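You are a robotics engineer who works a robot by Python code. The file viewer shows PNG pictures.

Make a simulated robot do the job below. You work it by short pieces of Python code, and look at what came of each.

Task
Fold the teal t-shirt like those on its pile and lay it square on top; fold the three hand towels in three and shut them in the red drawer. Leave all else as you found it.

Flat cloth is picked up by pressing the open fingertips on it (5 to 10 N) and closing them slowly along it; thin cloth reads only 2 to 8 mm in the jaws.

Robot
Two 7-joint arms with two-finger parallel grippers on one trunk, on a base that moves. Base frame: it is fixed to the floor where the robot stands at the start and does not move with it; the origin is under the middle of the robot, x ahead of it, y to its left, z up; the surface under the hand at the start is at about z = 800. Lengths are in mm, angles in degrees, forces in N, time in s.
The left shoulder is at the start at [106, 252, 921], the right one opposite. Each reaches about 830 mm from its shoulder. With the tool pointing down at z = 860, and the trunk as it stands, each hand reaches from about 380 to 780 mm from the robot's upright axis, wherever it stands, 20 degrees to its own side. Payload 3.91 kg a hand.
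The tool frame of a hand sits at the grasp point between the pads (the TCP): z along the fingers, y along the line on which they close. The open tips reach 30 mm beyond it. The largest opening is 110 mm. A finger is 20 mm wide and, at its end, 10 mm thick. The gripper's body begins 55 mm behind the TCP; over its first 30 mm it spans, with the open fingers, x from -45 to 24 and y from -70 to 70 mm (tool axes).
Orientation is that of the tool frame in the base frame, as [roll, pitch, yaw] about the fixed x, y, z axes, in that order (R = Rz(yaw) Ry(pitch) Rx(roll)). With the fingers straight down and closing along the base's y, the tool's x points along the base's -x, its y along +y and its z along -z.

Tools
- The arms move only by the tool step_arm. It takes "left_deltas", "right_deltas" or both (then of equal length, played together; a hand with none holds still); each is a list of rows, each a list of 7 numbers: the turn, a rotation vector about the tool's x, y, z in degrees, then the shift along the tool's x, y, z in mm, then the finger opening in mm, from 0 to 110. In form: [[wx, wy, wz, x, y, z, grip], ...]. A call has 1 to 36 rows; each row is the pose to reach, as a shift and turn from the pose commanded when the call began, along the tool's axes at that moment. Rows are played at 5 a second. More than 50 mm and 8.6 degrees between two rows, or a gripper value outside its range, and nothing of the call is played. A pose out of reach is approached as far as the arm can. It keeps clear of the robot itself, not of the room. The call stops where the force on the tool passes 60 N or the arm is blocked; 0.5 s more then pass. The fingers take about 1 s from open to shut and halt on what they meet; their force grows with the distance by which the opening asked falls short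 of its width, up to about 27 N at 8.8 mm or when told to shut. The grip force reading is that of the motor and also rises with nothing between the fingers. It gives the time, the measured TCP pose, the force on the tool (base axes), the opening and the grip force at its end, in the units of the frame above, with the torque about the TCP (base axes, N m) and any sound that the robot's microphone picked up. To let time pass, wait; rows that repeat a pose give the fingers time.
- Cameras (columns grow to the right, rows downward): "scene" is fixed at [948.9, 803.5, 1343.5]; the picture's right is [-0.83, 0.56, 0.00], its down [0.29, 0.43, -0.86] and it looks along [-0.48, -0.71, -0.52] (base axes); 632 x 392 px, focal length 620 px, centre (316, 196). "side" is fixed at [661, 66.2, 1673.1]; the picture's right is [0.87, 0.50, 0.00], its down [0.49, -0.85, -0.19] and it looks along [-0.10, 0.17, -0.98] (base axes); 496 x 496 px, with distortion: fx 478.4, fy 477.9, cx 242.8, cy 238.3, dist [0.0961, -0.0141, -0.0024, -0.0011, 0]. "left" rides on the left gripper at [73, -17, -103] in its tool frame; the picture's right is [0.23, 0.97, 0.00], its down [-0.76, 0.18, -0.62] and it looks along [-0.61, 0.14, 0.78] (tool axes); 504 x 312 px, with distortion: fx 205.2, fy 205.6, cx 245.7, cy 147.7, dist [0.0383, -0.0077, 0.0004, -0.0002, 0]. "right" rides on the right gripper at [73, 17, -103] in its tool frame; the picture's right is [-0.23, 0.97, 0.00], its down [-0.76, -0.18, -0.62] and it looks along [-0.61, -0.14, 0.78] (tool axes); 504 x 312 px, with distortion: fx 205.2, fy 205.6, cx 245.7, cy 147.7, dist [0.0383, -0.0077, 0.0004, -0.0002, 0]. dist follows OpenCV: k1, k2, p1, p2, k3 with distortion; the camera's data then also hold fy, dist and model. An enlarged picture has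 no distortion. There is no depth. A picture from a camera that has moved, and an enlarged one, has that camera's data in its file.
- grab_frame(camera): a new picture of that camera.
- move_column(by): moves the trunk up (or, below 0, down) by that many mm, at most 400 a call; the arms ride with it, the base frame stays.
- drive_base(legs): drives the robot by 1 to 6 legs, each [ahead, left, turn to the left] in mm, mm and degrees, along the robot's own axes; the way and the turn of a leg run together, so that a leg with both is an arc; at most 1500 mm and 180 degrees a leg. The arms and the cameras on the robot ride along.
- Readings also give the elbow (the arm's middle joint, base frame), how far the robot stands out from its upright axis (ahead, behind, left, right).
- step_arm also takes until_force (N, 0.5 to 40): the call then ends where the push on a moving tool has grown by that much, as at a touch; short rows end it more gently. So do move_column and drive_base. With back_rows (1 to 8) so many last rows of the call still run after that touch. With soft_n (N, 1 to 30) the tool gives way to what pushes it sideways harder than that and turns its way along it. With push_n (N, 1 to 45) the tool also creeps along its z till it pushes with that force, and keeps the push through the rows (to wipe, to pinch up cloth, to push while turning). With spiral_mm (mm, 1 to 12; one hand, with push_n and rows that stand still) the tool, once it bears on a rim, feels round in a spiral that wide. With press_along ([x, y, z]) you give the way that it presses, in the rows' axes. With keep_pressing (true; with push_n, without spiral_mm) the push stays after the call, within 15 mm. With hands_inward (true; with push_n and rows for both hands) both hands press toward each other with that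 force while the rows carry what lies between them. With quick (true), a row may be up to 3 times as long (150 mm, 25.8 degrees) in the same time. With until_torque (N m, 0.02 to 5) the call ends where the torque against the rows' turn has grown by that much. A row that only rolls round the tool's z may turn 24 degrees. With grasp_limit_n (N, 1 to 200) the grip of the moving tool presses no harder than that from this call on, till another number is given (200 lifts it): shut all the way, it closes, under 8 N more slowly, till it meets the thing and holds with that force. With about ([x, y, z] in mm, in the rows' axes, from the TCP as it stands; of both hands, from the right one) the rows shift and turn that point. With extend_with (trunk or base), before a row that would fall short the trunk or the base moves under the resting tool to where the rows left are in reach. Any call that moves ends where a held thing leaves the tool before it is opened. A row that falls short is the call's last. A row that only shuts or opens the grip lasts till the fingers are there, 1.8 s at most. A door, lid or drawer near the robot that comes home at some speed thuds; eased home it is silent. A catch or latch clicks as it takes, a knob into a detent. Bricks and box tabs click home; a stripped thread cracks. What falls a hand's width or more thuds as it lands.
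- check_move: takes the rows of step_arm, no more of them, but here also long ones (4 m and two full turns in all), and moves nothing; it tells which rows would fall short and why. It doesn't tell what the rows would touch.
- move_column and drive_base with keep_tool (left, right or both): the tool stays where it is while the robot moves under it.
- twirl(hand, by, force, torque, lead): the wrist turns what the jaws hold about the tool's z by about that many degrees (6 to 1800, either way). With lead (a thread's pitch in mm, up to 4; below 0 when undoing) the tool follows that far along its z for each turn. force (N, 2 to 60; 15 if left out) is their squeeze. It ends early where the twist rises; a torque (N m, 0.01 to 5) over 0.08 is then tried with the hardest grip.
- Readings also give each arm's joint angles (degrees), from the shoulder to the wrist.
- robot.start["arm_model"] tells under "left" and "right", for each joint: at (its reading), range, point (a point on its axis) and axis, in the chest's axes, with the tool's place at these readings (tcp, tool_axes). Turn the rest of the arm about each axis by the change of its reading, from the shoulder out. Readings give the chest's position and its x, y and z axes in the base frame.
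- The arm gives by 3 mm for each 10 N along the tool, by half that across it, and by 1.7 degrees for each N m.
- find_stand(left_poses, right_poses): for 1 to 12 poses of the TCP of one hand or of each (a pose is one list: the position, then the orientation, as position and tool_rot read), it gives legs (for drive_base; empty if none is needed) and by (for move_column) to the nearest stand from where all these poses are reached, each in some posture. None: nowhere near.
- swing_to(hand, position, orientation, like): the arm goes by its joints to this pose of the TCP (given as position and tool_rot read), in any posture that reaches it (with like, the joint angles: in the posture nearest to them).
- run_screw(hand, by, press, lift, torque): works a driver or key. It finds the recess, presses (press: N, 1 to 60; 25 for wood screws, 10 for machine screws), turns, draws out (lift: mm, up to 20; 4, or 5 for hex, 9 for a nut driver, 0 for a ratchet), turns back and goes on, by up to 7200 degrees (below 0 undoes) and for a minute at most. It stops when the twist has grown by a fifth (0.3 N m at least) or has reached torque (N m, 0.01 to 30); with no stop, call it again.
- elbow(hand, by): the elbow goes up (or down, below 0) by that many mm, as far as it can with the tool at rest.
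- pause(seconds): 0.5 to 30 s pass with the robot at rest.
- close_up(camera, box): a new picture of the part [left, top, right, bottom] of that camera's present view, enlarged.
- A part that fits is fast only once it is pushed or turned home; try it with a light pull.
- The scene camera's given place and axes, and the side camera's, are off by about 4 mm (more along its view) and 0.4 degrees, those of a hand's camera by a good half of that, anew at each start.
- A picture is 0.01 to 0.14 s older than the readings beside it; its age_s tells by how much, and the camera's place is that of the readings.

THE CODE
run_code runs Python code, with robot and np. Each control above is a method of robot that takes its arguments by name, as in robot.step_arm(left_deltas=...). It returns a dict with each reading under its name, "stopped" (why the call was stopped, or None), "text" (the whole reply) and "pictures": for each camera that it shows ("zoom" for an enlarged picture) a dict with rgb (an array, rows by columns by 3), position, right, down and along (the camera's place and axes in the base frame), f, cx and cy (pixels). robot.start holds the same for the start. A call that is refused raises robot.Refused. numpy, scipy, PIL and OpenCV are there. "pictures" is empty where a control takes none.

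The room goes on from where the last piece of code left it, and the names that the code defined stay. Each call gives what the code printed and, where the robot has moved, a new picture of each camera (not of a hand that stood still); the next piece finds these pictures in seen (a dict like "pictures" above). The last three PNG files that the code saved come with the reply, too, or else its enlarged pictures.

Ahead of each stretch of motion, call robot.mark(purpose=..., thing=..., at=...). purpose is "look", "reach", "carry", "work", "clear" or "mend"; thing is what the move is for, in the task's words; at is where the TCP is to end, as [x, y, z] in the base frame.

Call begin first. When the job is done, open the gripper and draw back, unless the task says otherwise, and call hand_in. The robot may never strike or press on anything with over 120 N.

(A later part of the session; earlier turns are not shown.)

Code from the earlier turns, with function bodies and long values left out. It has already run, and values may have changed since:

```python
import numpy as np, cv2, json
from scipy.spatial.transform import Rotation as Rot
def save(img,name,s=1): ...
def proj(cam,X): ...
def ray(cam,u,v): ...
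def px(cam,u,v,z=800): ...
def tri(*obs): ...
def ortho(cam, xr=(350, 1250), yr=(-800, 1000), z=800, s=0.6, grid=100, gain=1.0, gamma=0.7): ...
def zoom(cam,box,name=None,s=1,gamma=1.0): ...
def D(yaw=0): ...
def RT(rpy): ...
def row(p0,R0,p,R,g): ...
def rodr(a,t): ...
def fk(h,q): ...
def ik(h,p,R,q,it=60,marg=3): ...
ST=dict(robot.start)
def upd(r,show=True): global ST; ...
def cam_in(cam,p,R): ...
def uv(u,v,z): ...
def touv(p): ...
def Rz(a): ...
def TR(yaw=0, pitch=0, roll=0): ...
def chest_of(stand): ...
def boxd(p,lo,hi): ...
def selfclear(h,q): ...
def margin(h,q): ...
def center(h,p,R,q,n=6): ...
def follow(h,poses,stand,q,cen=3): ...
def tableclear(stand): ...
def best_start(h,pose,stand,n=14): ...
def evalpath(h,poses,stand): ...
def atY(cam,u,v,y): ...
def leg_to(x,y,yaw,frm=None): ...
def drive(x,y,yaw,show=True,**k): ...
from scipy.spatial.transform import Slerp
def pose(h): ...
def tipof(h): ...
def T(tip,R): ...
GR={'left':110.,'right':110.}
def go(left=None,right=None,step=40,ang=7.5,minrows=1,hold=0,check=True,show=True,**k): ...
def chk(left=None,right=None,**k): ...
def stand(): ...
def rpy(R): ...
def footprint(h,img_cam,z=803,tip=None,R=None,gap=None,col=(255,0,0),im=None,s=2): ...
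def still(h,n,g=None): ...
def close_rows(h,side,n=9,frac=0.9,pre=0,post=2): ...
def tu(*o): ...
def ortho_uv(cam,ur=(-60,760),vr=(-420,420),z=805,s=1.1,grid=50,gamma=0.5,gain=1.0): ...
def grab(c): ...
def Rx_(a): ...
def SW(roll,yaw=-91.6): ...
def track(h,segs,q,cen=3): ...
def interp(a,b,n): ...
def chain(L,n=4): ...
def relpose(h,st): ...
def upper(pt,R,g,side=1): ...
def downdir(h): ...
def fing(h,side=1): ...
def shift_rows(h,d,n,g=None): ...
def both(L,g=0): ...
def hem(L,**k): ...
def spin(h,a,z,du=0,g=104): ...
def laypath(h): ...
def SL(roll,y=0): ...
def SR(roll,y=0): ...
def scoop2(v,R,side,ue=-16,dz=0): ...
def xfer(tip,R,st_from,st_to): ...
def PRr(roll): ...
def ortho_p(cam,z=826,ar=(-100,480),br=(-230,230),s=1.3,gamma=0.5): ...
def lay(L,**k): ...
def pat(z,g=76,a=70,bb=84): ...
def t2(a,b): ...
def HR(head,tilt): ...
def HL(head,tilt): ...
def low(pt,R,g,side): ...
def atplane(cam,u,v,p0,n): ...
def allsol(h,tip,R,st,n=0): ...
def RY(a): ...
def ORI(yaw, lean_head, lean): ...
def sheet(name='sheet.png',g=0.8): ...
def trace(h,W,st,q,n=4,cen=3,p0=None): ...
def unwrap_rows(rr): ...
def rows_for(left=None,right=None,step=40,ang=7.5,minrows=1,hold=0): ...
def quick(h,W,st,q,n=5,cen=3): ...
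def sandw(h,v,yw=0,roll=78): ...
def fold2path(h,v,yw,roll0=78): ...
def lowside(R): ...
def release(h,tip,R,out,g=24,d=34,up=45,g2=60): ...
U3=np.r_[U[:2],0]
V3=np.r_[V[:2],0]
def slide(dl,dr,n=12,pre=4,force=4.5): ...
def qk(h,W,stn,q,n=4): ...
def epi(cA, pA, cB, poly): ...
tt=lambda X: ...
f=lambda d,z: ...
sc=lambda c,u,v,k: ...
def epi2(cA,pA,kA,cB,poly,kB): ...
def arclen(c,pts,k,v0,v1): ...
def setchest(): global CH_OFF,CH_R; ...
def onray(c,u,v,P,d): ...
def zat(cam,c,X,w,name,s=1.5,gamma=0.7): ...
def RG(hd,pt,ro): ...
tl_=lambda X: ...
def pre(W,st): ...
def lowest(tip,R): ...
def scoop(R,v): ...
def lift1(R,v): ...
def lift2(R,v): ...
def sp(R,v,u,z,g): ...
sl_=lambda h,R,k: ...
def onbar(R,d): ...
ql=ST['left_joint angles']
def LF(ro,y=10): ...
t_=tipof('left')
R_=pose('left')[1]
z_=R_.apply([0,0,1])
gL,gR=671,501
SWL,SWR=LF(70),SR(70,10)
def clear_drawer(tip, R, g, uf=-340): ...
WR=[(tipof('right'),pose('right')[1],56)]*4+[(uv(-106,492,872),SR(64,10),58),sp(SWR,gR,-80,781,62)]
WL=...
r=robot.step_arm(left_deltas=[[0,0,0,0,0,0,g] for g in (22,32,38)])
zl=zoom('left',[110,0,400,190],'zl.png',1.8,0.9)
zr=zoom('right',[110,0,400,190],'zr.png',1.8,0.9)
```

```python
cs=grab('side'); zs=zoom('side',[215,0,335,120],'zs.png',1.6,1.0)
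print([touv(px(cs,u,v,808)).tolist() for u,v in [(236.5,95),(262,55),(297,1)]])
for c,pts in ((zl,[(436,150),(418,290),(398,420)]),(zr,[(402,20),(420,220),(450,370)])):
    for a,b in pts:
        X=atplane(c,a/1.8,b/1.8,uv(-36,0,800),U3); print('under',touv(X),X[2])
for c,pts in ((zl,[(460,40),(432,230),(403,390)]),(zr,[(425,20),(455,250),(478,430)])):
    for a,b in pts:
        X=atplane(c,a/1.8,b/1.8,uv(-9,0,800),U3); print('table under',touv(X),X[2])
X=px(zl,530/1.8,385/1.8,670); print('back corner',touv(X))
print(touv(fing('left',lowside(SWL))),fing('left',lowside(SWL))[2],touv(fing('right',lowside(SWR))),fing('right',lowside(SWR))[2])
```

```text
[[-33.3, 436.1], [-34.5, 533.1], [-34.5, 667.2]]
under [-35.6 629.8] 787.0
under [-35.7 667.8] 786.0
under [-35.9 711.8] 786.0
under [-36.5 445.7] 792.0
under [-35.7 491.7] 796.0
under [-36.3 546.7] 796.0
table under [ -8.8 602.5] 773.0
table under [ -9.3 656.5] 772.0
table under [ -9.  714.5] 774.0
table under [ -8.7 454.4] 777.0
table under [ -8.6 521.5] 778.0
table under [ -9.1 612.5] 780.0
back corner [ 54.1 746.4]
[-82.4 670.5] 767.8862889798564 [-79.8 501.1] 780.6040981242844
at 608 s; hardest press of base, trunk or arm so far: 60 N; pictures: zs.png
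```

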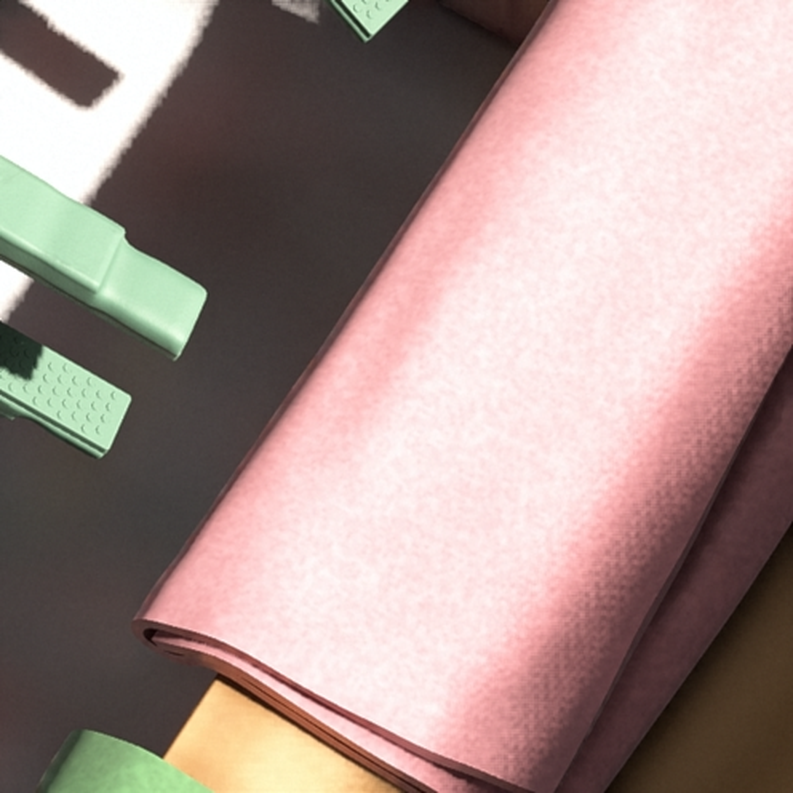

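```python
def sandwich(gL,gR,SWL,SWR,zl0=769,zr0=775,ut=-13.5,dzl=0,dzr=0):
    go(left=[sp(SWL,gL,-45,zl0,62),sp(SWL,gL,ut,zl0+1,62)],right=[sp(SWR,gR,-45,zr0,62),sp(SWR,gR,ut,zr0+1,62)],step=16,show=False)
    print('in',ST['left_wrist_force'],ST['right_wrist_force'])
    WL=[sp(SWL,gL,ut,784+dzl,42),sp(SWL,gL,ut,794+dzl,24),sp(SWL,gL,ut,798+dzl,11)]; WR=[sp(SWR,gR,ut,789+dzr,42),sp(SWR,gR,ut,799+dzr,24),sp(SWR,gR,ut,803+dzr,11)]
    WL.append((WL[-1][0],SWL,0)); WR.append((WR[-1][0],SWR,0))
    return go(left=WL,right=WR,minrows=8,hold=3)
robot.mark(purpose='reach',thing='pink hand towel',at=[float(x) for x in T(uv(-12,gR,807),SWR)])
sandwich(gL,gR,SWL,SWR)
zl=zoom('left',[160,40,340,180],'zl.png',1.8,1.0)
zr=zoom('right',[160,40,340,180],'zr.png',1.8,1.0)
zs=zoom('side',[215,0,385,170],'zs.png',1.6,1.0)
```

```text
in [0.2, 0.6, -0.9] [-0.5, 0.1, -0.5]
t 616.8 stopped: None
  left [424.6, 692.0, 812.6] [-110.0, 0.0, -101.7] F [0.9, 0.1, -1.0] gap 8.5 gf 10.8 q [54, 31, -37, 95, -1, -37, 133] elb [-9.8, 894.0, 857.1]
  right [420.0, 513.0, 818.3] [-109.9, 0.0, -81.5] F [0.2, 0.1, 0.6] gap 8.5 gf 10.4 q [105, 5, -113, 76, 0, -60, 19] elb [142.0, 231.2, 1021.9]
  base [-240.7, 497.0, -1.8] chest [-189.3, 493.5, 1123.1] bow 28.8 travel [-378.0, 136.0]
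at 617 s; hardest press of base, trunk or arm so far: 60 N; pictures: scene, right, left, side, zl.png, zr.png, zs.png
```

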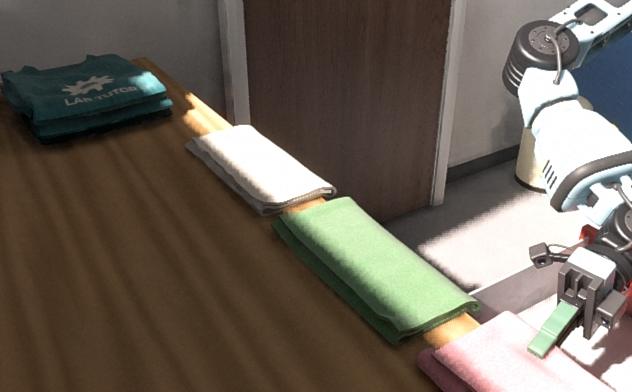

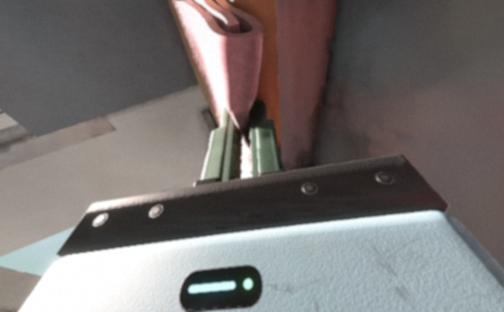

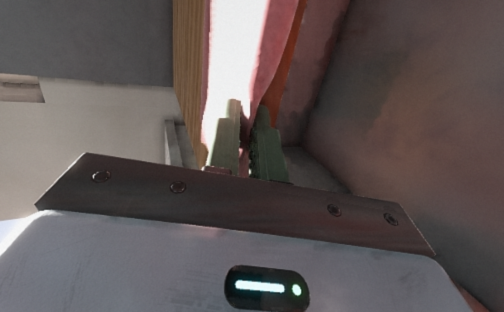

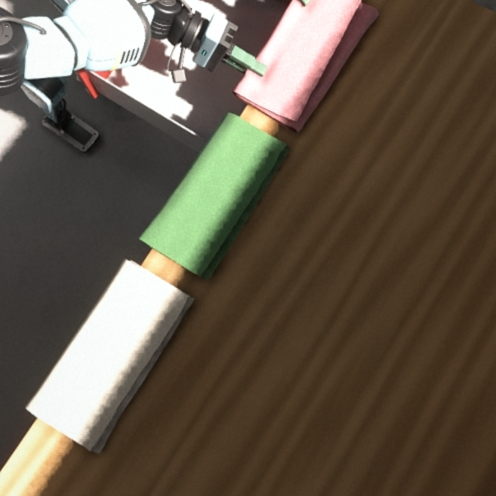

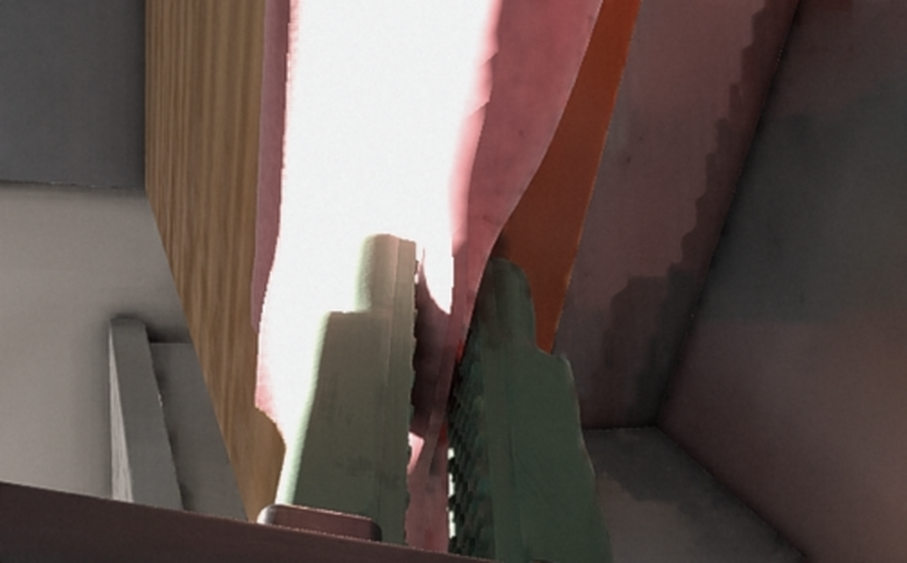

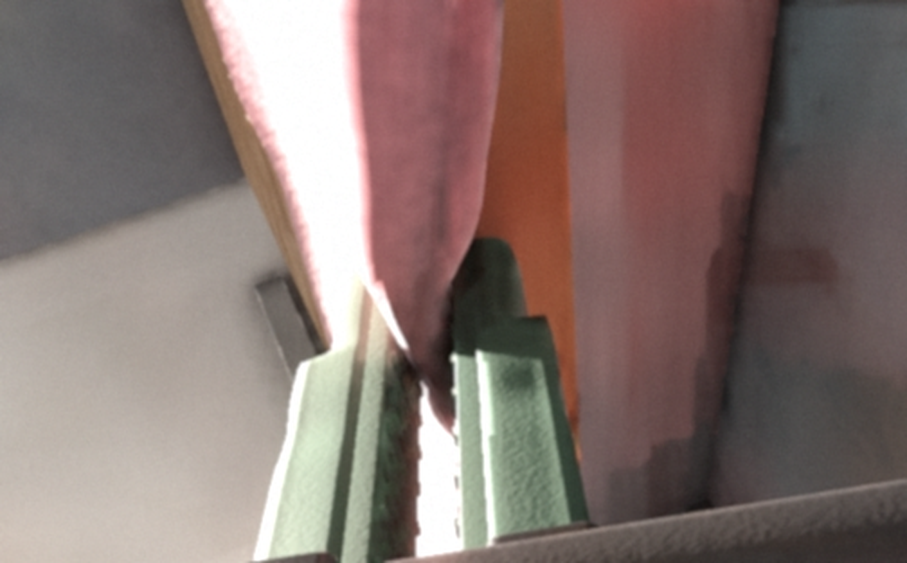

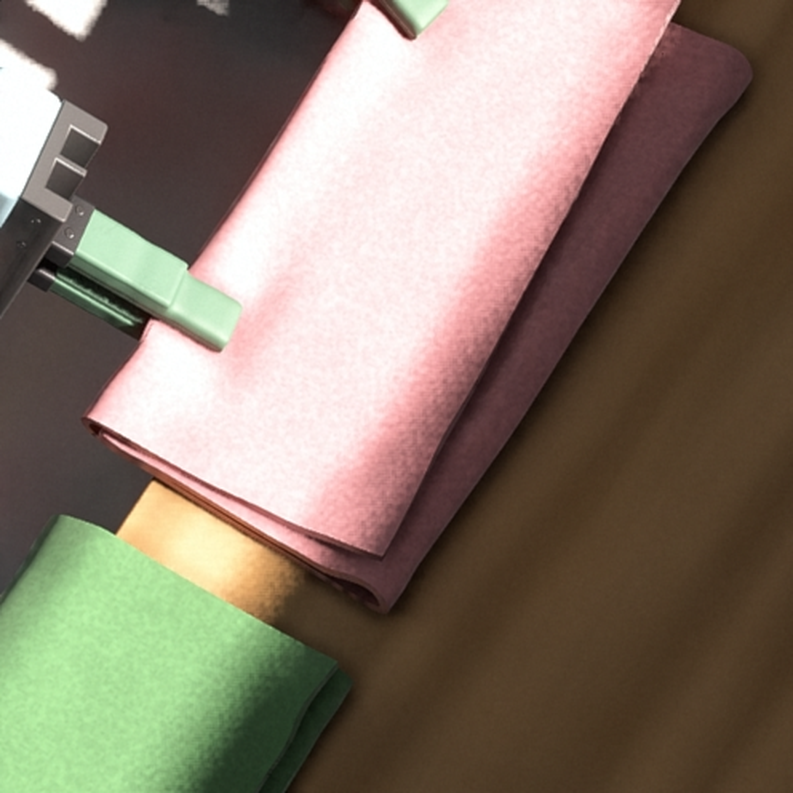

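```python
def RS(R0,ro,ro0=70): return RY(ro-ro0)*R0
def both(pts,gL,gR,g=0,dzr=4.5):
    return dict(left=[(uv(u,gL,z),RS(SWL,ro),g) for u,z,ro in pts],right=[(uv(u,gR,z+dzr),RS(SWR,ro),g) for u,z,ro in pts])
lift=[(-10,822,66),(-2,860,54),(0,905,42),(-12,940,33),(-50,945,28),(-85,925,26)]
W=both(lift,gL,gR)
ql=ST['left_joint angles']; qr=ST['right_joint angles']
lay=[(-85,850,26),(-72,800,26),(-92,768,27),(-125,733,28),(-158,705,29),(-190,686,30)]
W2=both(lift+lay,gL,gR)
trace('left',W2['left'],stand(),ql,n=2); trace('right',W2['right'],stand(),qr,n=2)
chk(**W2,step=30)
for h in ('left','right'):
    for t,R,g in W2[h][-4:]: print(h,touv(t),round(t[2]),clear_drawer(t,R,76))
```

```text
0 [53, 29, -35, 95, -1, -37, 130] clr 186 elb [-12. 890. 853.]
   2 [56, 30, -34, 98, 7, -44, 125] clr 187 elb [ -0. 891. 861.]
   4 [67, 30, -35, 97, 24, -62, 120] clr 193 elb [ 44. 892. 896.]
   6 [79, 29, -36, 92, 36, -78, 118] clr 201 elb [ 87. 883. 940.]
   8 [88, 29, -38, 89, 46, -89, 119] clr 202 elb [111. 883. 980.]
   10 [91, 34, -44, 95, 54, -92, 126] clr 204 elb [106. 908. 999.]
   12 [90, 40, -49, 102, 59, -90, 132] clr 202 elb [  89.  935. 1003.]
   14 [84, 41, -54, 101, 54, -81, 132] clr 210 elb [ 72. 939. 977.]
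   16 [81, 39, -55, 95, 51, -75, 130] clr 207 elb [ 69. 929. 958.]
   18 [75, 41, -55, 98, 46, -71, 132] clr 206 elb [ 50. 937. 941.]
   20 [68, 43, -54, 103, 40, -69, 135] clr 203 elb [ 21. 947. 921.]
   22 [59, 44, -52, 108, 34, -67, 137] clr 194 elb [ -9. 954. 903.]
   24 [51, 44, -49, 112, 28, -65, 138] clr 185 elb [-41. 959. 887.]
  err 0 marg 23 clear 185
   0 [102, 6, -108, 76, -2, -60, 16] clr 193 elb [ 136.  226. 1009.]
   2 [101, 8, -100, 79, 4, -60, 6] clr 194 elb [ 135.  214. 1007.]
   4 [106, 8, -93, 78, 25, -61, -10] clr 187 elb [ 143.  212. 1036.]
   6 [111, 7, -86, 73, 46, -66, -24] clr 178 elb [ 150.  222. 1071.]
   8 [115, 5, -81, 68, 58, -73, -32] clr 165 elb [ 153.  232. 1095.]
   10 [115, 7, -80, 75, 63, -78, -28] clr 167 elb [ 153.  221. 1100.]
   12 [114, 9, -82, 83, 63, -80, -22] clr 176 elb [ 151.  206. 1092.]
   14 [108, 9, -86, 82, 57, -74, -21] clr 183 elb [ 146.  207. 1053.]
   16 [103, 8, -87, 76, 54, -69, -23] clr 190 elb [ 141.  217. 1026.]
   18 [99, 9, -89, 79, 48, -68, -19] clr 194 elb [ 133.  211. 1003.]
   20 [94, 10, -90, 85, 41, -68, -14] clr 197 elb [122. 202. 977.]
   22 [90, 11, -91, 89, 34, -70, -9] clr 198 elb [108. 196. 952.]
   24 [85, 12, -92, 94, 27, -72, -6] clr 197 elb [ 95. 192. 931.]
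  err 0 marg 28 clear 165
18 every row is in reach
left [-92. 671.] 768 {'front': 148, 'rwall': 269, 'lwall': 47, 'floor': 74, 'table': 37}
left [-125.  671.] 733 {'front': 101, 'rwall': 258, 'lwall': 20, 'floor': 38, 'table': 74}
left [-158.  671.] 705 {'front': 56, 'rwall': 252, 'lwall': 14, 'floor': 9, 'table': 115}
left [-190.  671.] 686 {'front': 17, 'rwall': 250, 'lwall': 11, 'floor': 0, 'table': 152}
right [-92. 501.] 772 {'front': 149, 'rwall': 90, 'lwall': 232, 'floor': 78, 'table': 37}
right [-125.  501.] 738 {'front': 102, 'rwall': 59, 'lwall': 226, 'floor': 43, 'table': 73}
right [-158.  501.] 710 {'front': 57, 'rwall': 41, 'lwall': 222, 'floor': 14, 'table': 113}
right [-190.  501.] 690 {'front': 17, 'rwall': 37, 'lwall': 220, 'floor': 0, 'table': 150}
at 617 s; hardest press of base, trunk or arm so far: 60 N; pictures: scene, side
```

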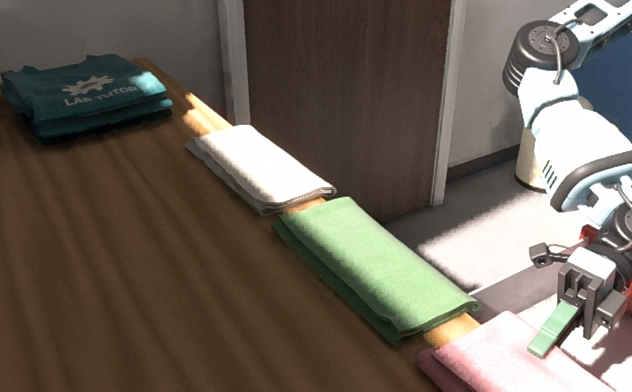

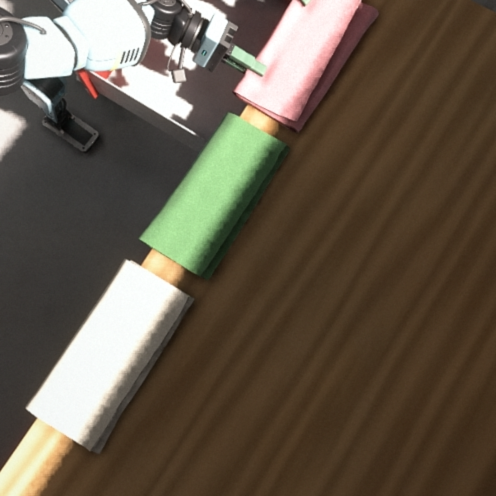

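```python
def both(pts,gL,gR,g=0,dzr=4.5):
    pts=[p if len(p)>3 else tuple(p)+(0,) for p in pts]
    return dict(left=[(uv(u,gL+dv,z),RS(SWL,ro),g) for u,z,ro,dv in pts],right=[(uv(u,gR+dv,z+dzr),RS(SWR,ro),g) for u,z,ro,dv in pts])
lift=[(-10,822,66,0),(-2,860,54,0),(0,905,42,0),(-12,942,33,-2),(-52,946,28,-10),(-88,915,26,-20),(-92,870,26,-26)]
robot.mark(purpose='carry',thing='pink hand towel',at=[float(x) for x in T(uv(-190,gR-26,690),RS(SWR,30))])
go(**both(lift,gL,gR),step=15,ang=5)
zl=zoom('left',[120,0,380,190],'zl.png',1.8,0.9)
zr=zoom('right',[120,0,380,190],'zr.png',1.8,0.9)
zs=zoom('side',[170,0,340,170],'zs.png',1.6,1.0)
```

```text
t 621.3 stopped: None
  left [358.1, 668.5, 897.0] [-153.2, -7.2, -98.9] F [0.5, -1.7, -1.6] gap 8.5 gf 9.8 q [78, 33, -41, 103, 47, -92, 130] elb [75.0, 901.1, 941.0]
  right [353.7, 488.4, 901.4] [-153.8, 6.9, -84.2] F [-0.1, 2.1, -0.5] gap 8.3 gf 9.7 q [121, 14, -100, 88, 69, -65, -15] elb [149.0, 180.9, 1119.9]
  base [-240.7, 497.0, -1.8] chest [-189.5, 493.4, 1124.1] bow 28.7 travel [-378.0, 136.0]
at 623 s; hardest press of base, trunk or arm so far: 60 N; pictures: scene, right, left, side, zl.png, zr.png, zs.png
```

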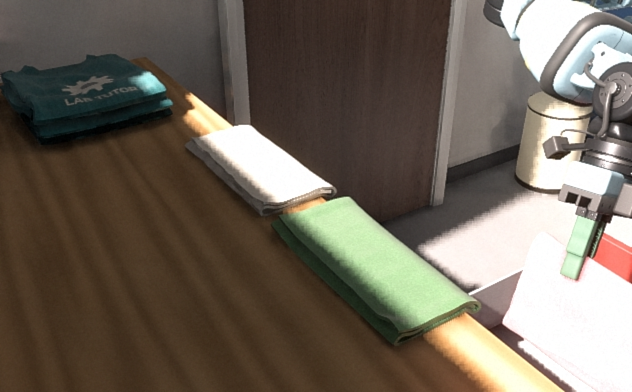

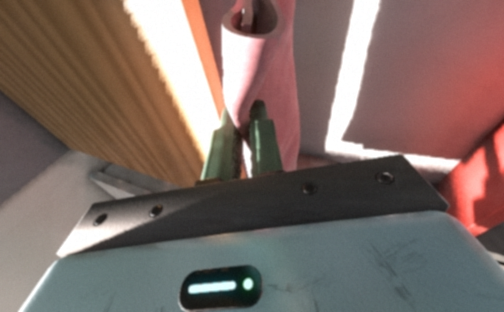

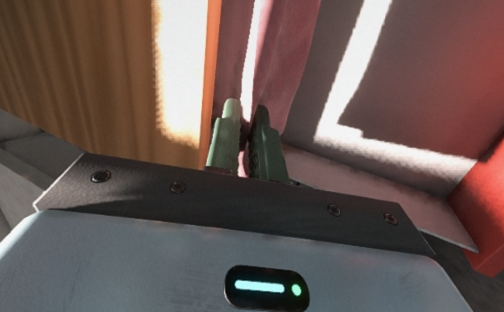

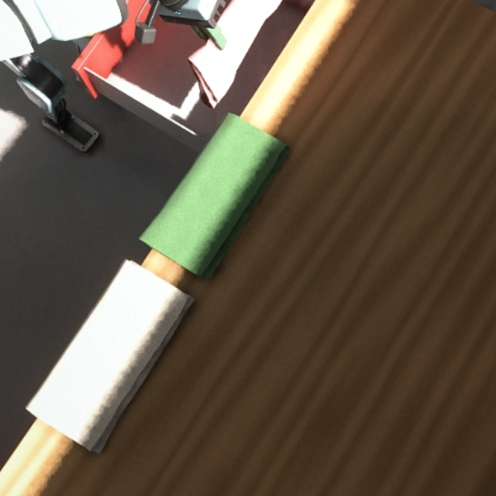

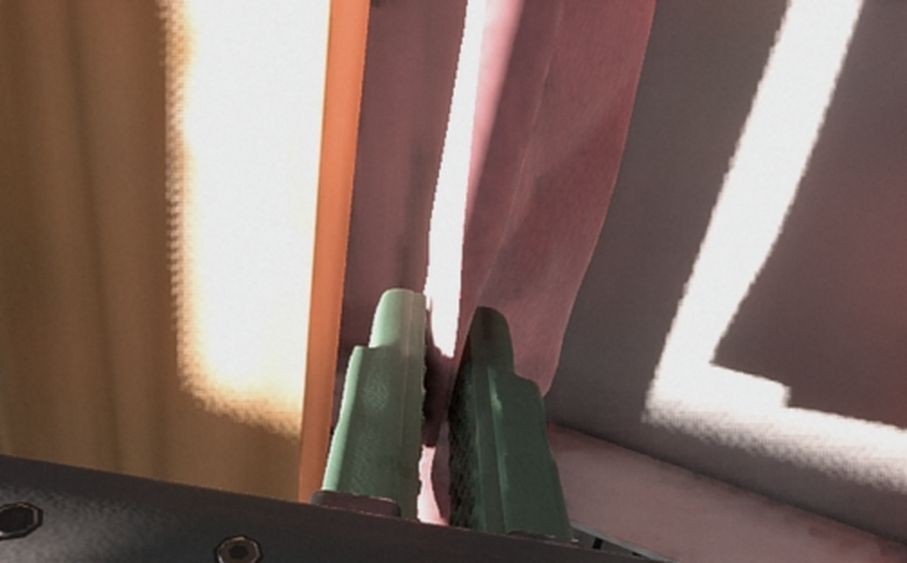

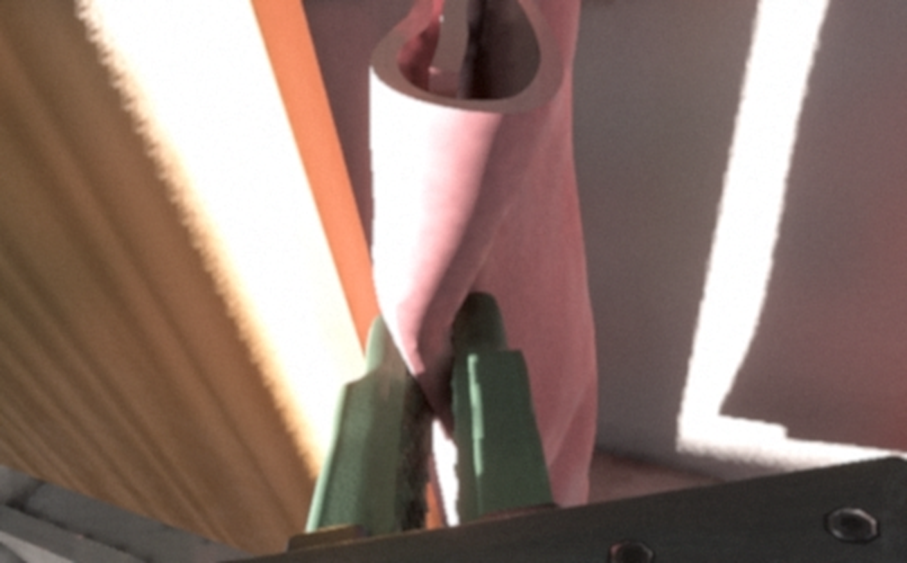

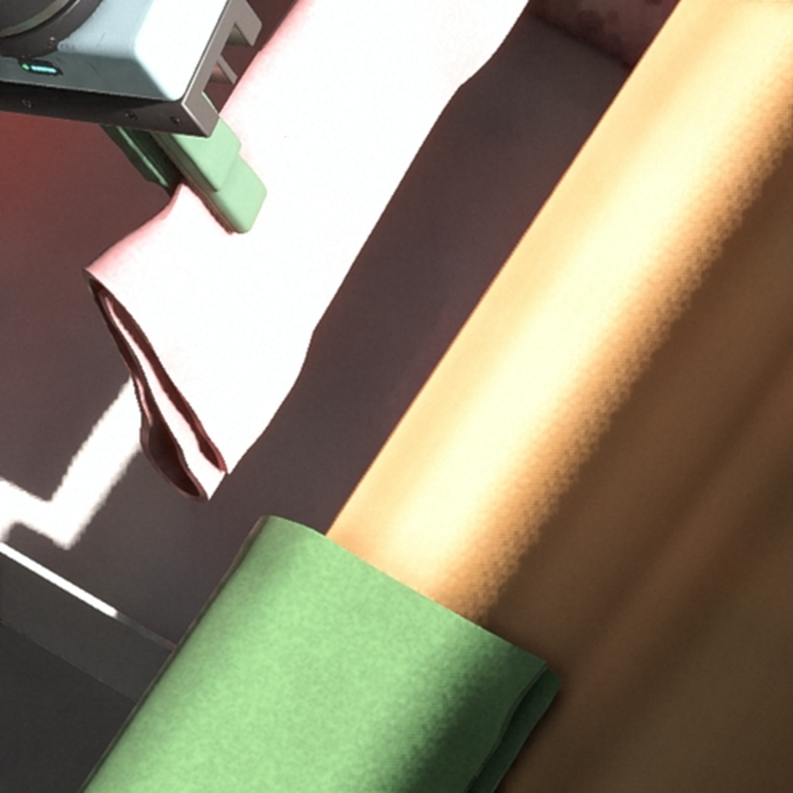

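```python
cc=grab('scene'); cs=grab('side')
zc=zoom('scene',[480,215,632,392],'zc.png',1.5,2.5)
for a in [(207,497),(228,472),(170,480),(315,335),(465,85)]:
    for z_ in (748,):
        X=px(zs,a[0]/1.6,a[1]/1.6,z_); print(a,touv(X),np.round(proj(zc,X)*1.5))
```

```text
(207, 497) [-74.2 413.3] [529. 386.]
(228, 472) [-72.7 428.3] [555. 410.]
(170, 480) [-92.5 411.6] [557. 367.]
(315, 335) [-74.7 505.2] [715. 530.]
(465, 85) [-82.1 648.5] [1088.  801.]
at 623 s; hardest press of base, trunk or arm so far: 60 N; pictures: zc.png
```

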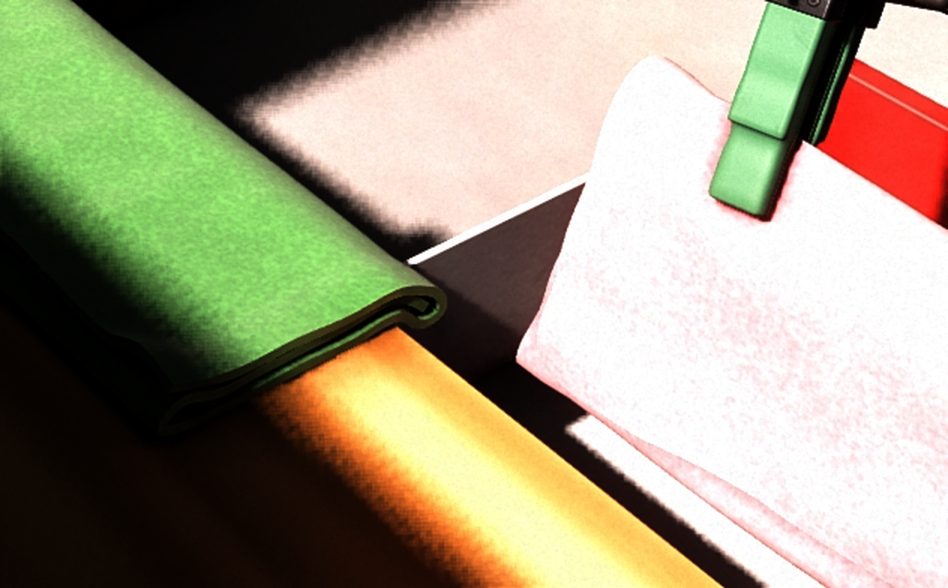

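```python
lay=[(-78,835,26,-26),(-64,806,26,-26),(-82,778,27,-26),(-114,745,28,-26),(-151,713,29,-26),(-186,689,30,-26)]
W=both(lay,gL,gR); W['left']=[(t-V3*1.5,R,g) for t,R,g in W['left']]
go(**W,step=11,ang=5)
zl=zoom('left',[60,0,440,200],'zl.png',1.8,0.7)
zr=zoom('right',[60,0,440,200],'zr.png',1.8,0.7)
zs=zoom('side',[120,0,290,170],'zs.png',1.6,0.7)
```

```text
t 628.4 stopped: None
  left [261.8, 670.5, 714.9] [-149.9, -6.3, -99.4] F [0.6, -0.2, -1.4] gap 8.5 gf 9.8 q [51, 39, -48, 111, 26, -70, 136] elb [-35.1, 932.9, 869.8]
  right [257.1, 491.5, 719.2] [-149.6, 6.3, -84.1] F [0.0, 0.3, -0.4] gap 8.3 gf 10.3 q [103, 13, -113, 97, 36, -62, 11] elb [133.8, 186.0, 1012.0]
  base [-240.7, 497.0, -1.8] chest [-189.5, 493.4, 1124.0] bow 28.7 travel [-378.0, 136.0]
at 628 s; hardest press of base, trunk or arm so far: 60 N; pictures: scene, right, left, side, zl.png, zr.png, zs.png
```

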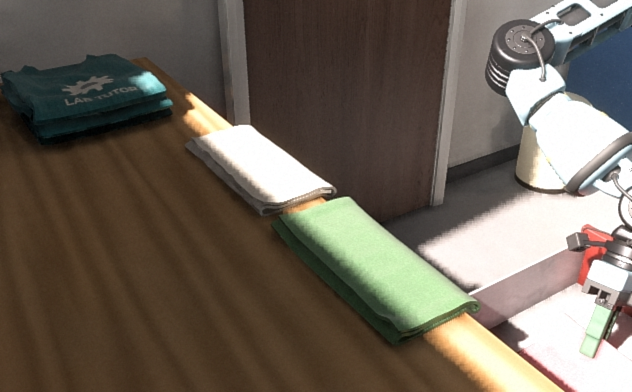

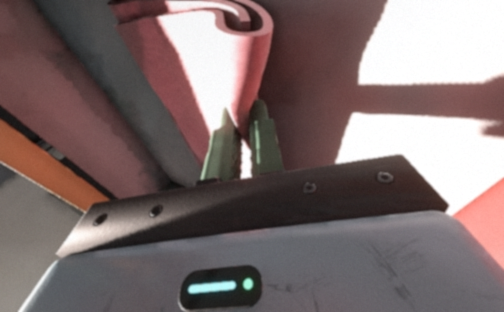

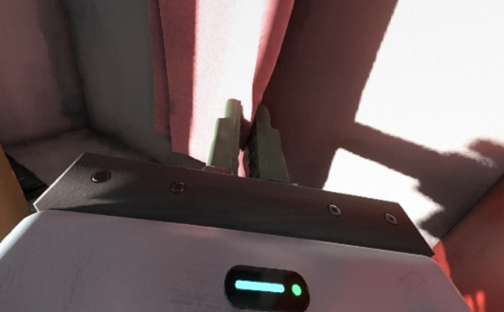

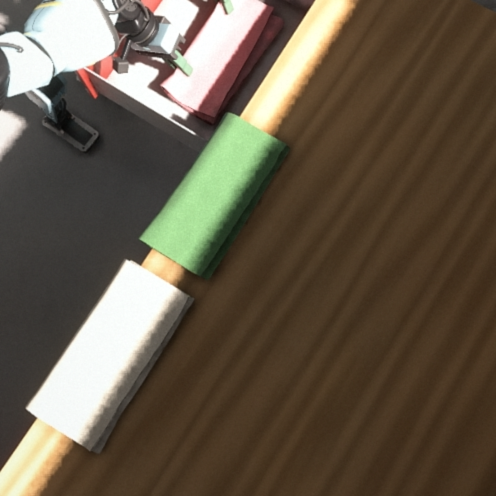

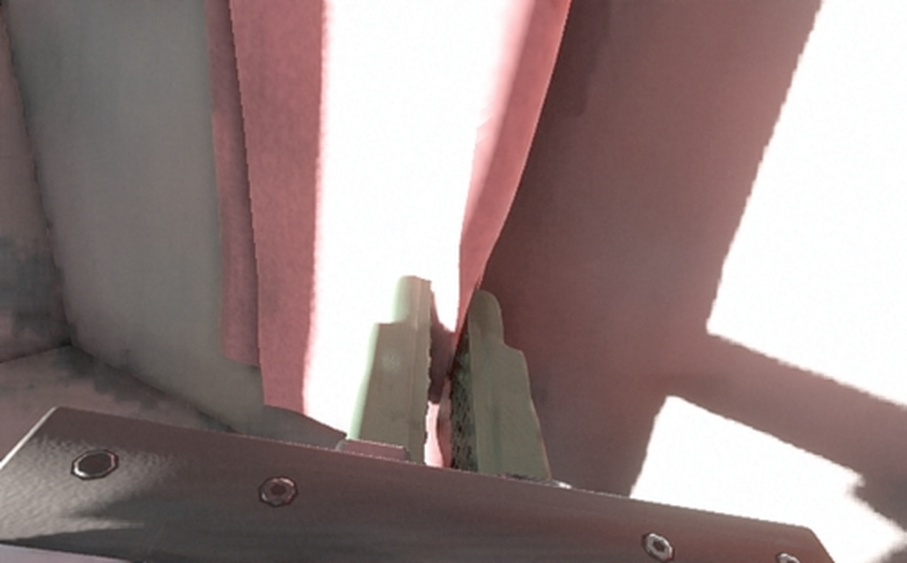

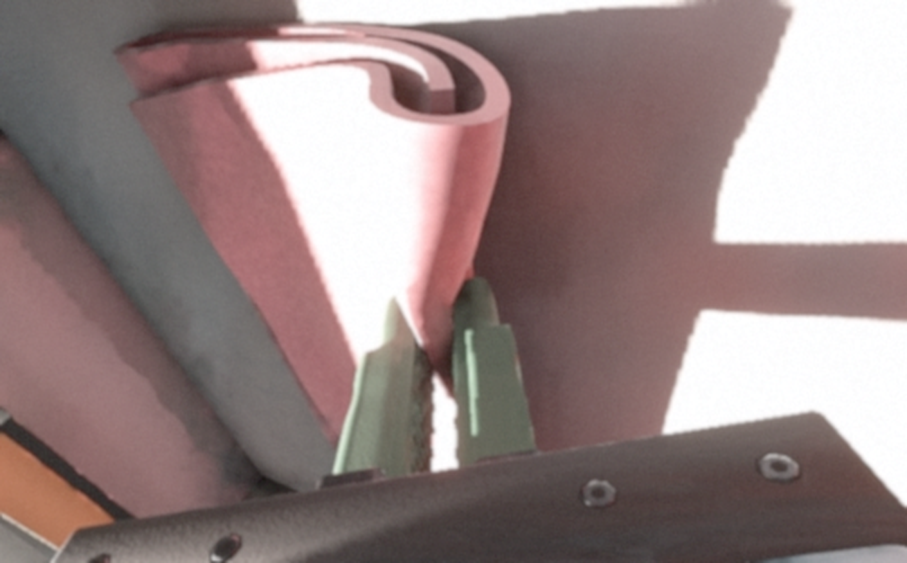

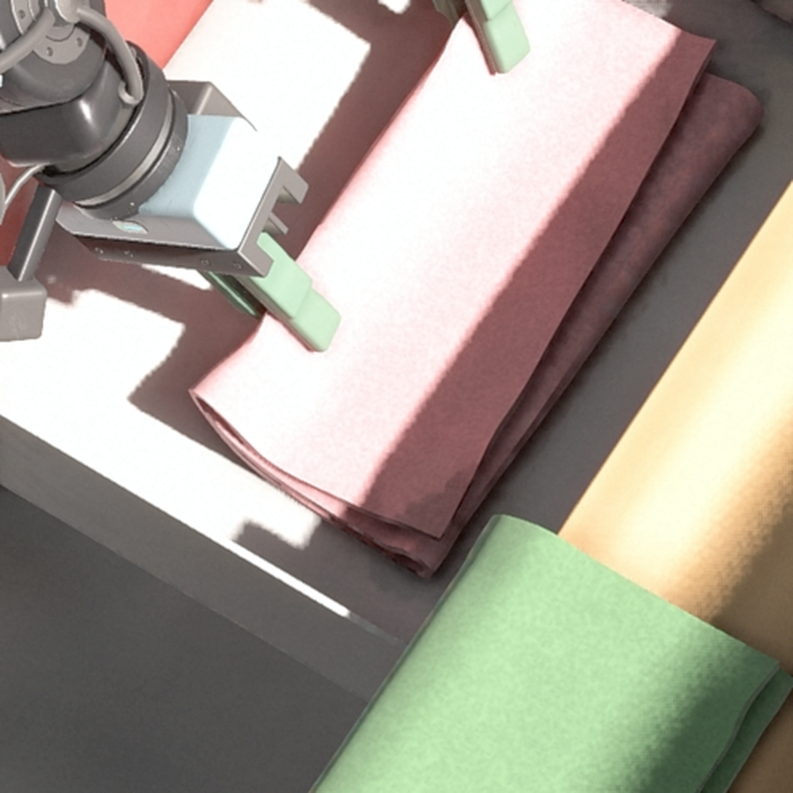

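```python
def let_go(hs=('left','right'),g=76,rise=14):
    W={h:[(tipof(h)+[0,0,rise*0.45],pose(h)[1],34),(tipof(h)+[0,0,rise],pose(h)[1],g)] for h in hs}
    return go(**W,minrows=6,hold=1,show=False)
robot.mark(purpose='clear',thing='pink hand towel',at=[float(x) for x in T(uv(-115,475,845),RS(SWR,60))])
let_go()
print(ST['left_wrist_force'],ST['right_wrist_force'])
SWL6,SWR6=LF(60),SR(60,10)
WL=[(uv(-186,642,745),RS(SWL,30),76),(uv(-165,636,805),RS(SWL,40),70),(uv(-115,628,840),SWL6,62)]
WR=[(uv(-186,475,749),RS(SWR,30),76),(uv(-165,476,809),RS(SWR,40),70),(uv(-115,478,844),SWR6,62)]
for W in (WL,WR): print([clear_drawer(*w) for w in W])
go(left=WL,right=WR,step=20)
cs=grab('side'); cc=grab('scene')
zs=zoom('side',[120,0,290,170],'zs.png',1.6,0.7)
print('bin',px(cc,548,187,0),'cabinet',px(cc,570,137,0),px(cc,631,160,0))
```

```text
[0.6, 0.9, -1.1] [-0.2, -0.1, -0.6]
[{'front': 49, 'rwall': 232, 'lwall': 50, 'floor': 49, 'table': 133}, {'front': 84, 'rwall': 243, 'lwall': 79, 'floor': 104, 'table': 124}, {'front': 101, 'rwall': 230, 'lwall': 85, 'floor': 133, 'table': 113}]
[{'front': 50, 'rwall': 55, 'lwall': 252, 'floor': 53, 'table': 133}, {'front': 86, 'rwall': 101, 'lwall': 259, 'floor': 108, 'table': 125}, {'front': 102, 'rwall': 106, 'lwall': 257, 'floor': 137, 'table': 116}]
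t 632.3 stopped: None
  left [322.2, 651.7, 855.0] [-119.9, 0.0, -101.5] F [0.2, 1.0, -1.2] gap 61.9 gf 0.0 q [56, 38, -46, 121, 4, -65, 141] elb [-14.1, 929.0, 880.0]
  right [317.1, 492.6, 858.5] [-119.8, 0.1, -81.6] F [-0.3, -0.3, -0.5] gap 61.6 gf 0.2 q [113, 13, -113, 106, 14, -76, 17] elb [146.1, 182.8, 1071.1]
  base [-240.7, 497.0, -1.8] chest [-189.8, 493.4, 1124.5] bow 28.6 travel [-378.0, 136.0]
bin [-1161.   -531.6     0. ] cabinet [-1656.4  -787.2     0. ] [-1682.2  -475.4     0. ]
at 632 s; hardest press of base, trunk or arm so far: 60 N; pictures: scene, right, left, side, zs.png
```

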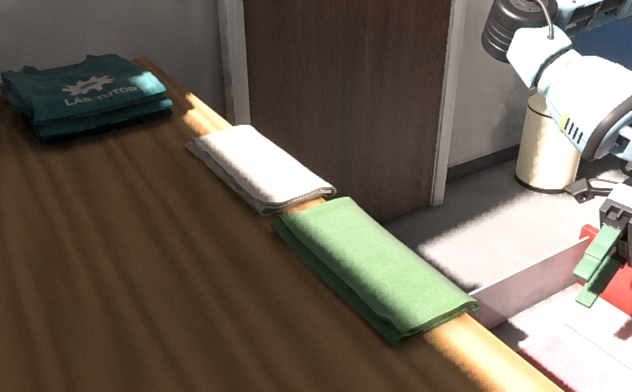

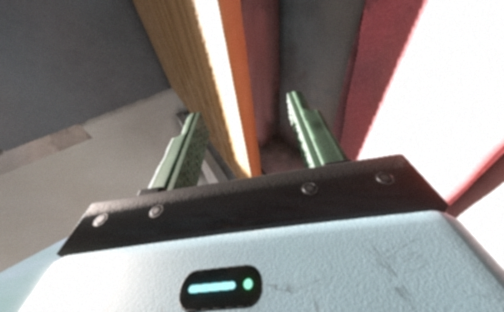

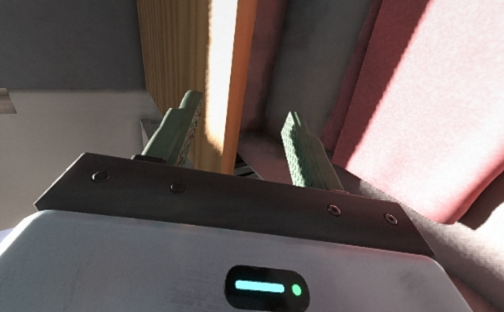

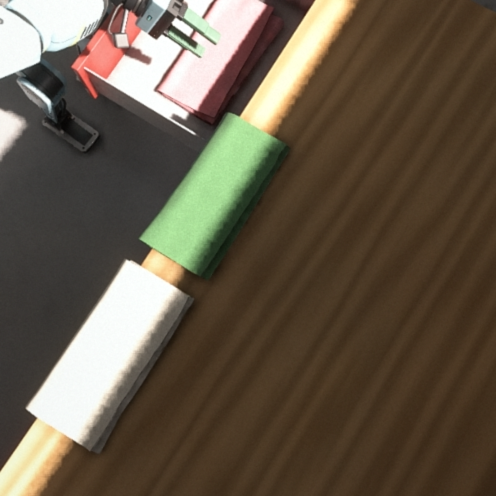

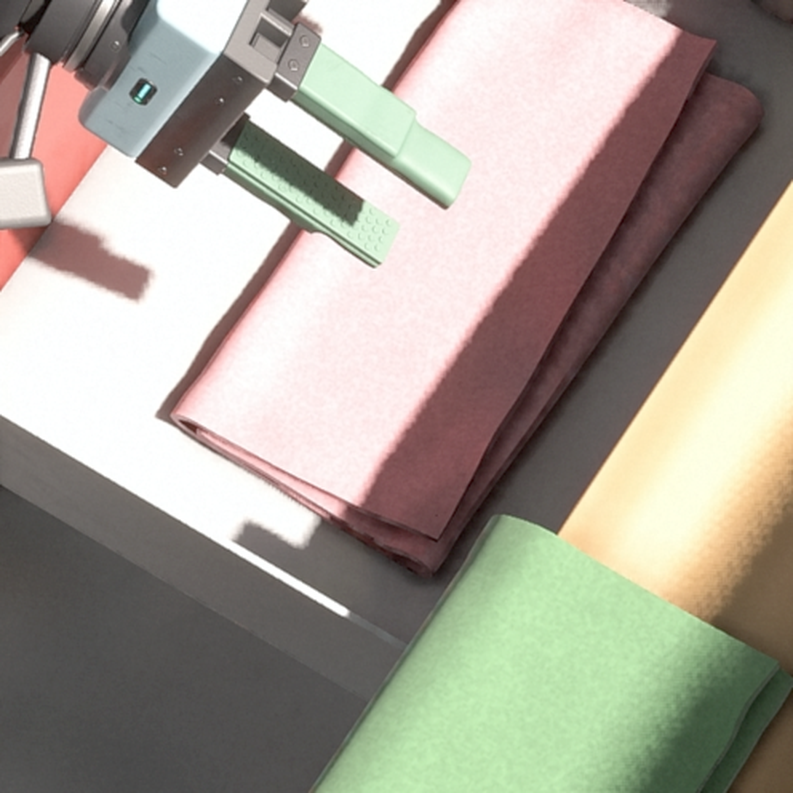

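```python
print('pink',[touv(px(zs,a/1.6,b/1.6,z)).tolist() for a,b,z in [(172,415,684),(430,574,678),(764,108,678),(713,40,686),(440,540,686)]])
print('green',[touv(px(cs,a,b,z)).tolist() for a,b,z in [(139.5,239,806),(226,113,806),(183,175,806),(208,279,808),(289,146,808)]])
print('white',[touv(px(cs,a,b,z)).tolist() for a,b,z in [(27,408,806),(127,260,806),(77,333,806),(97,452,808),(193,297,808)]])
gL,gR=320,170
b=stand(); d=V3*(gL-touv(tipof('left'))[1])
robot.mark(purpose='reach',thing='green hand towel',at=[float(x) for x in T(uv(-12,gR,807),SWR6)])
drive(b[0]+d[0],b[1]+d[1],b[2])
print(touv(tipof('left')),touv(tipof('right')))
cl=grab('left'); cr=grab('right')
zl=zoom('left',[110,0,400,190],'zl.png',1.8,0.9)
zr=zoom('right',[110,0,400,190],'zr.png',1.8,0.9)
```

```text
pink [[-224.7, 406.6], [-78.6, 404.7], [-69.6, 698.7], [-107.8, 712.6], [-81.3, 418.8]]
green [[-35.6, 101.0], [-31.7, 394.9], [-34.8, 246.3], [111.2, 104.3], [106.4, 400.3]]
white [[-30.7, -237.0], [-33.0, 56.9], [-33.3, -95.2], [109.7, -233.2], [105.7, 63.0]]
t 635.6 stopped: None
  left [313.9, 349.0, 855.0] [-119.9, 0.0, -101.4] F [0.6, 0.9, -1.1] gap 61.9 gf 0.0 q [56, 38, -46, 121, 4, -65, 141] elb [-22.9, 625.9, 879.9]
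  right [308.7, 189.7, 858.5] [-119.8, 0.1, -81.5] F [0.0, -0.1, -0.4] gap 61.6 gf 0.1 q [113, 13, -113, 106, 15, -76, 17] elb [138.9, -120.0, 1071.9]
  base [-249.5, 191.0, -1.7] chest [-197.7, 190.0, 1124.3] bow 28.7 travel [-379.0, 135.0]
[-114.7  325.3] [-115.5  174.9]
at 636 s; hardest press of base, trunk or arm so far: 60 N; pictures: scene, right, left, side, zl.png, zr.png
```

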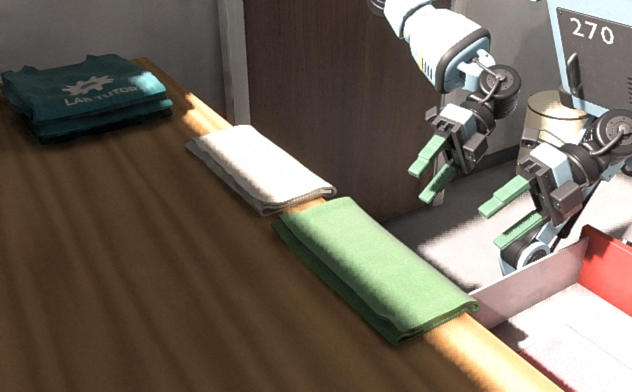

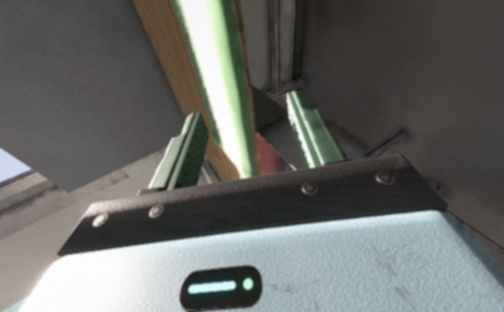

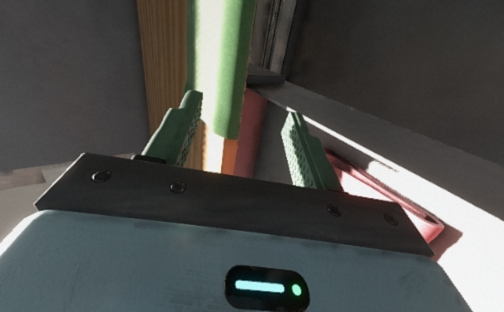

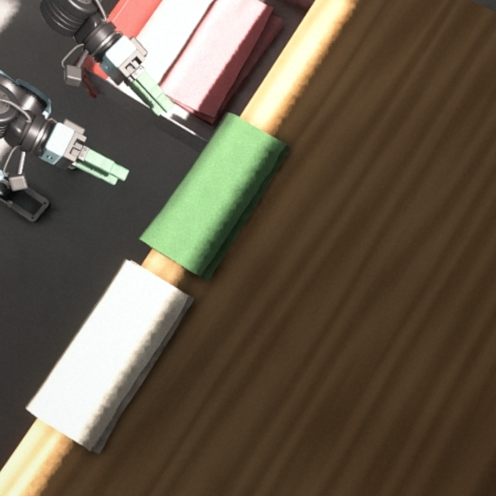

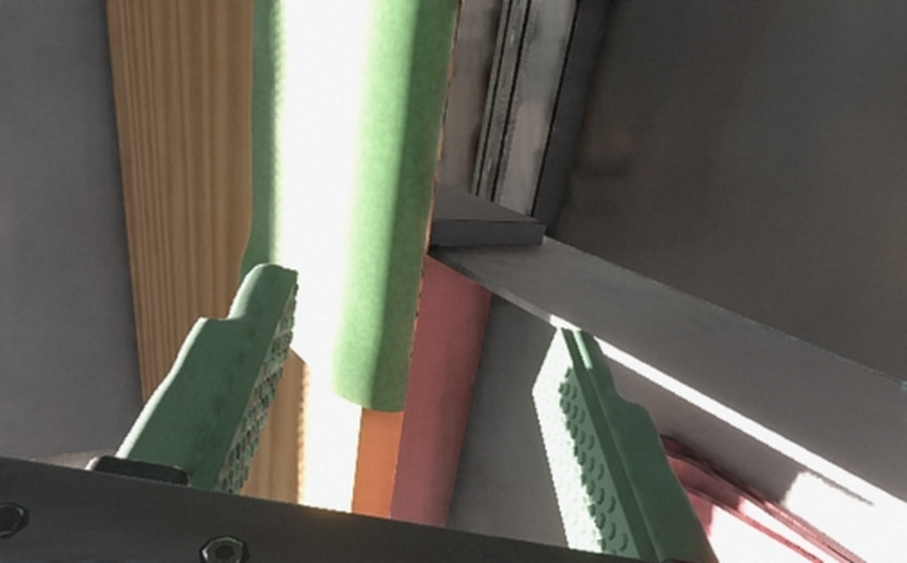

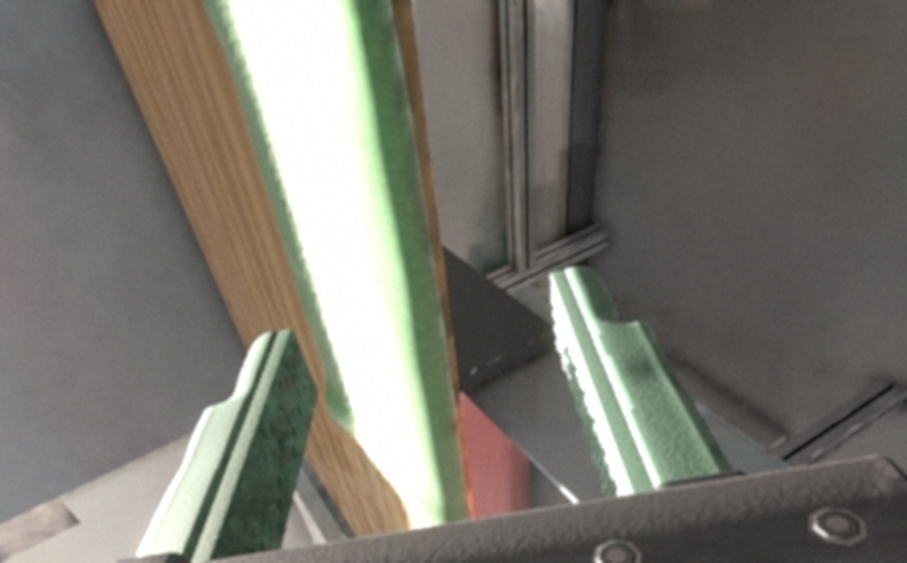

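```python
for c,pts in ((zl,[(456,10),(428,230),(407,390)]),(zr,[(392,20),(425,200),(455,390)])):
    for a,b in pts:
        X=atplane(c,a/1.8,b/1.8,uv(-30,0,800),U3); print('under',touv(X),X[2])
for a,b in [(405,440),(393,510)]:
    X=atplane(zl,a/1.8,b/1.8,uv(-9,0,800),U3); print('table under L',touv(X),X[2])
for a,b in [(412,20),(440,230)]:
    X=atplane(zr,a/1.8,b/1.8,uv(-9,0,800),U3); print('table under R',touv(X),X[2])
for a,b in [(560,320),(700,400),(880,495)]:
    X=atplane(zl,a/1.8,b/1.8,uv(0,342,800),V3); print('wall top',touv(X),X[2])
gL,gR=318,170
for w in [sp(SWL6,gL,-60,778,62),sp(SWL6,gL,-13.5,768,62),sp(SWL6,gL,-13.5,784,42)]: print(touv(w[0]),w[0][2],clear_drawer(*w))
chk(left=[sp(SWL6,gL,-60,778,62),sp(SWL6,gL,-13.5,768,62)],right=[sp(SWR6,gR,-60,782,62),sp(SWR6,gR,-13.5,772,62)])
```

```text
under [-30.  251.8] 790.0
under [-30.  320.8] 789.0
under [-29.9 388.8] 789.0
under [-29.7 130.7] 796.0
under [-30.3 188.7] 794.0
under [-30.  286.8] 793.0
table under L [ -9.  429.4] 772.0
table under L [ -9.2 472.4] 773.0
table under R [ -8.9 138.3] 778.0
table under R [ -9.  216.3] 778.0
wall top [-74.6 341.6] 754.0
wall top [-139.6  341.7] 758.0
wall top [-190.6  342.3] 757.0
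[-44.7 315.3] 804.8467875173176 {'front': 127, 'rwall': 12, 'lwall': 368, 'floor': 98, 'table': 44}
[  1.8 315.3] 794.8467875173176 {'front': 141, 'rwall': 10, 'lwall': 366, 'floor': 88, 'table': 20}
[ -3.2 316.2] 802.1865334794732 {'front': 145, 'rwall': 16, 'lwall': 366, 'floor': 104, 'table': 9}
4 every row is in reach
at 636 s; hardest press of base, trunk or arm so far: 60 N; pictures: scene, side
```

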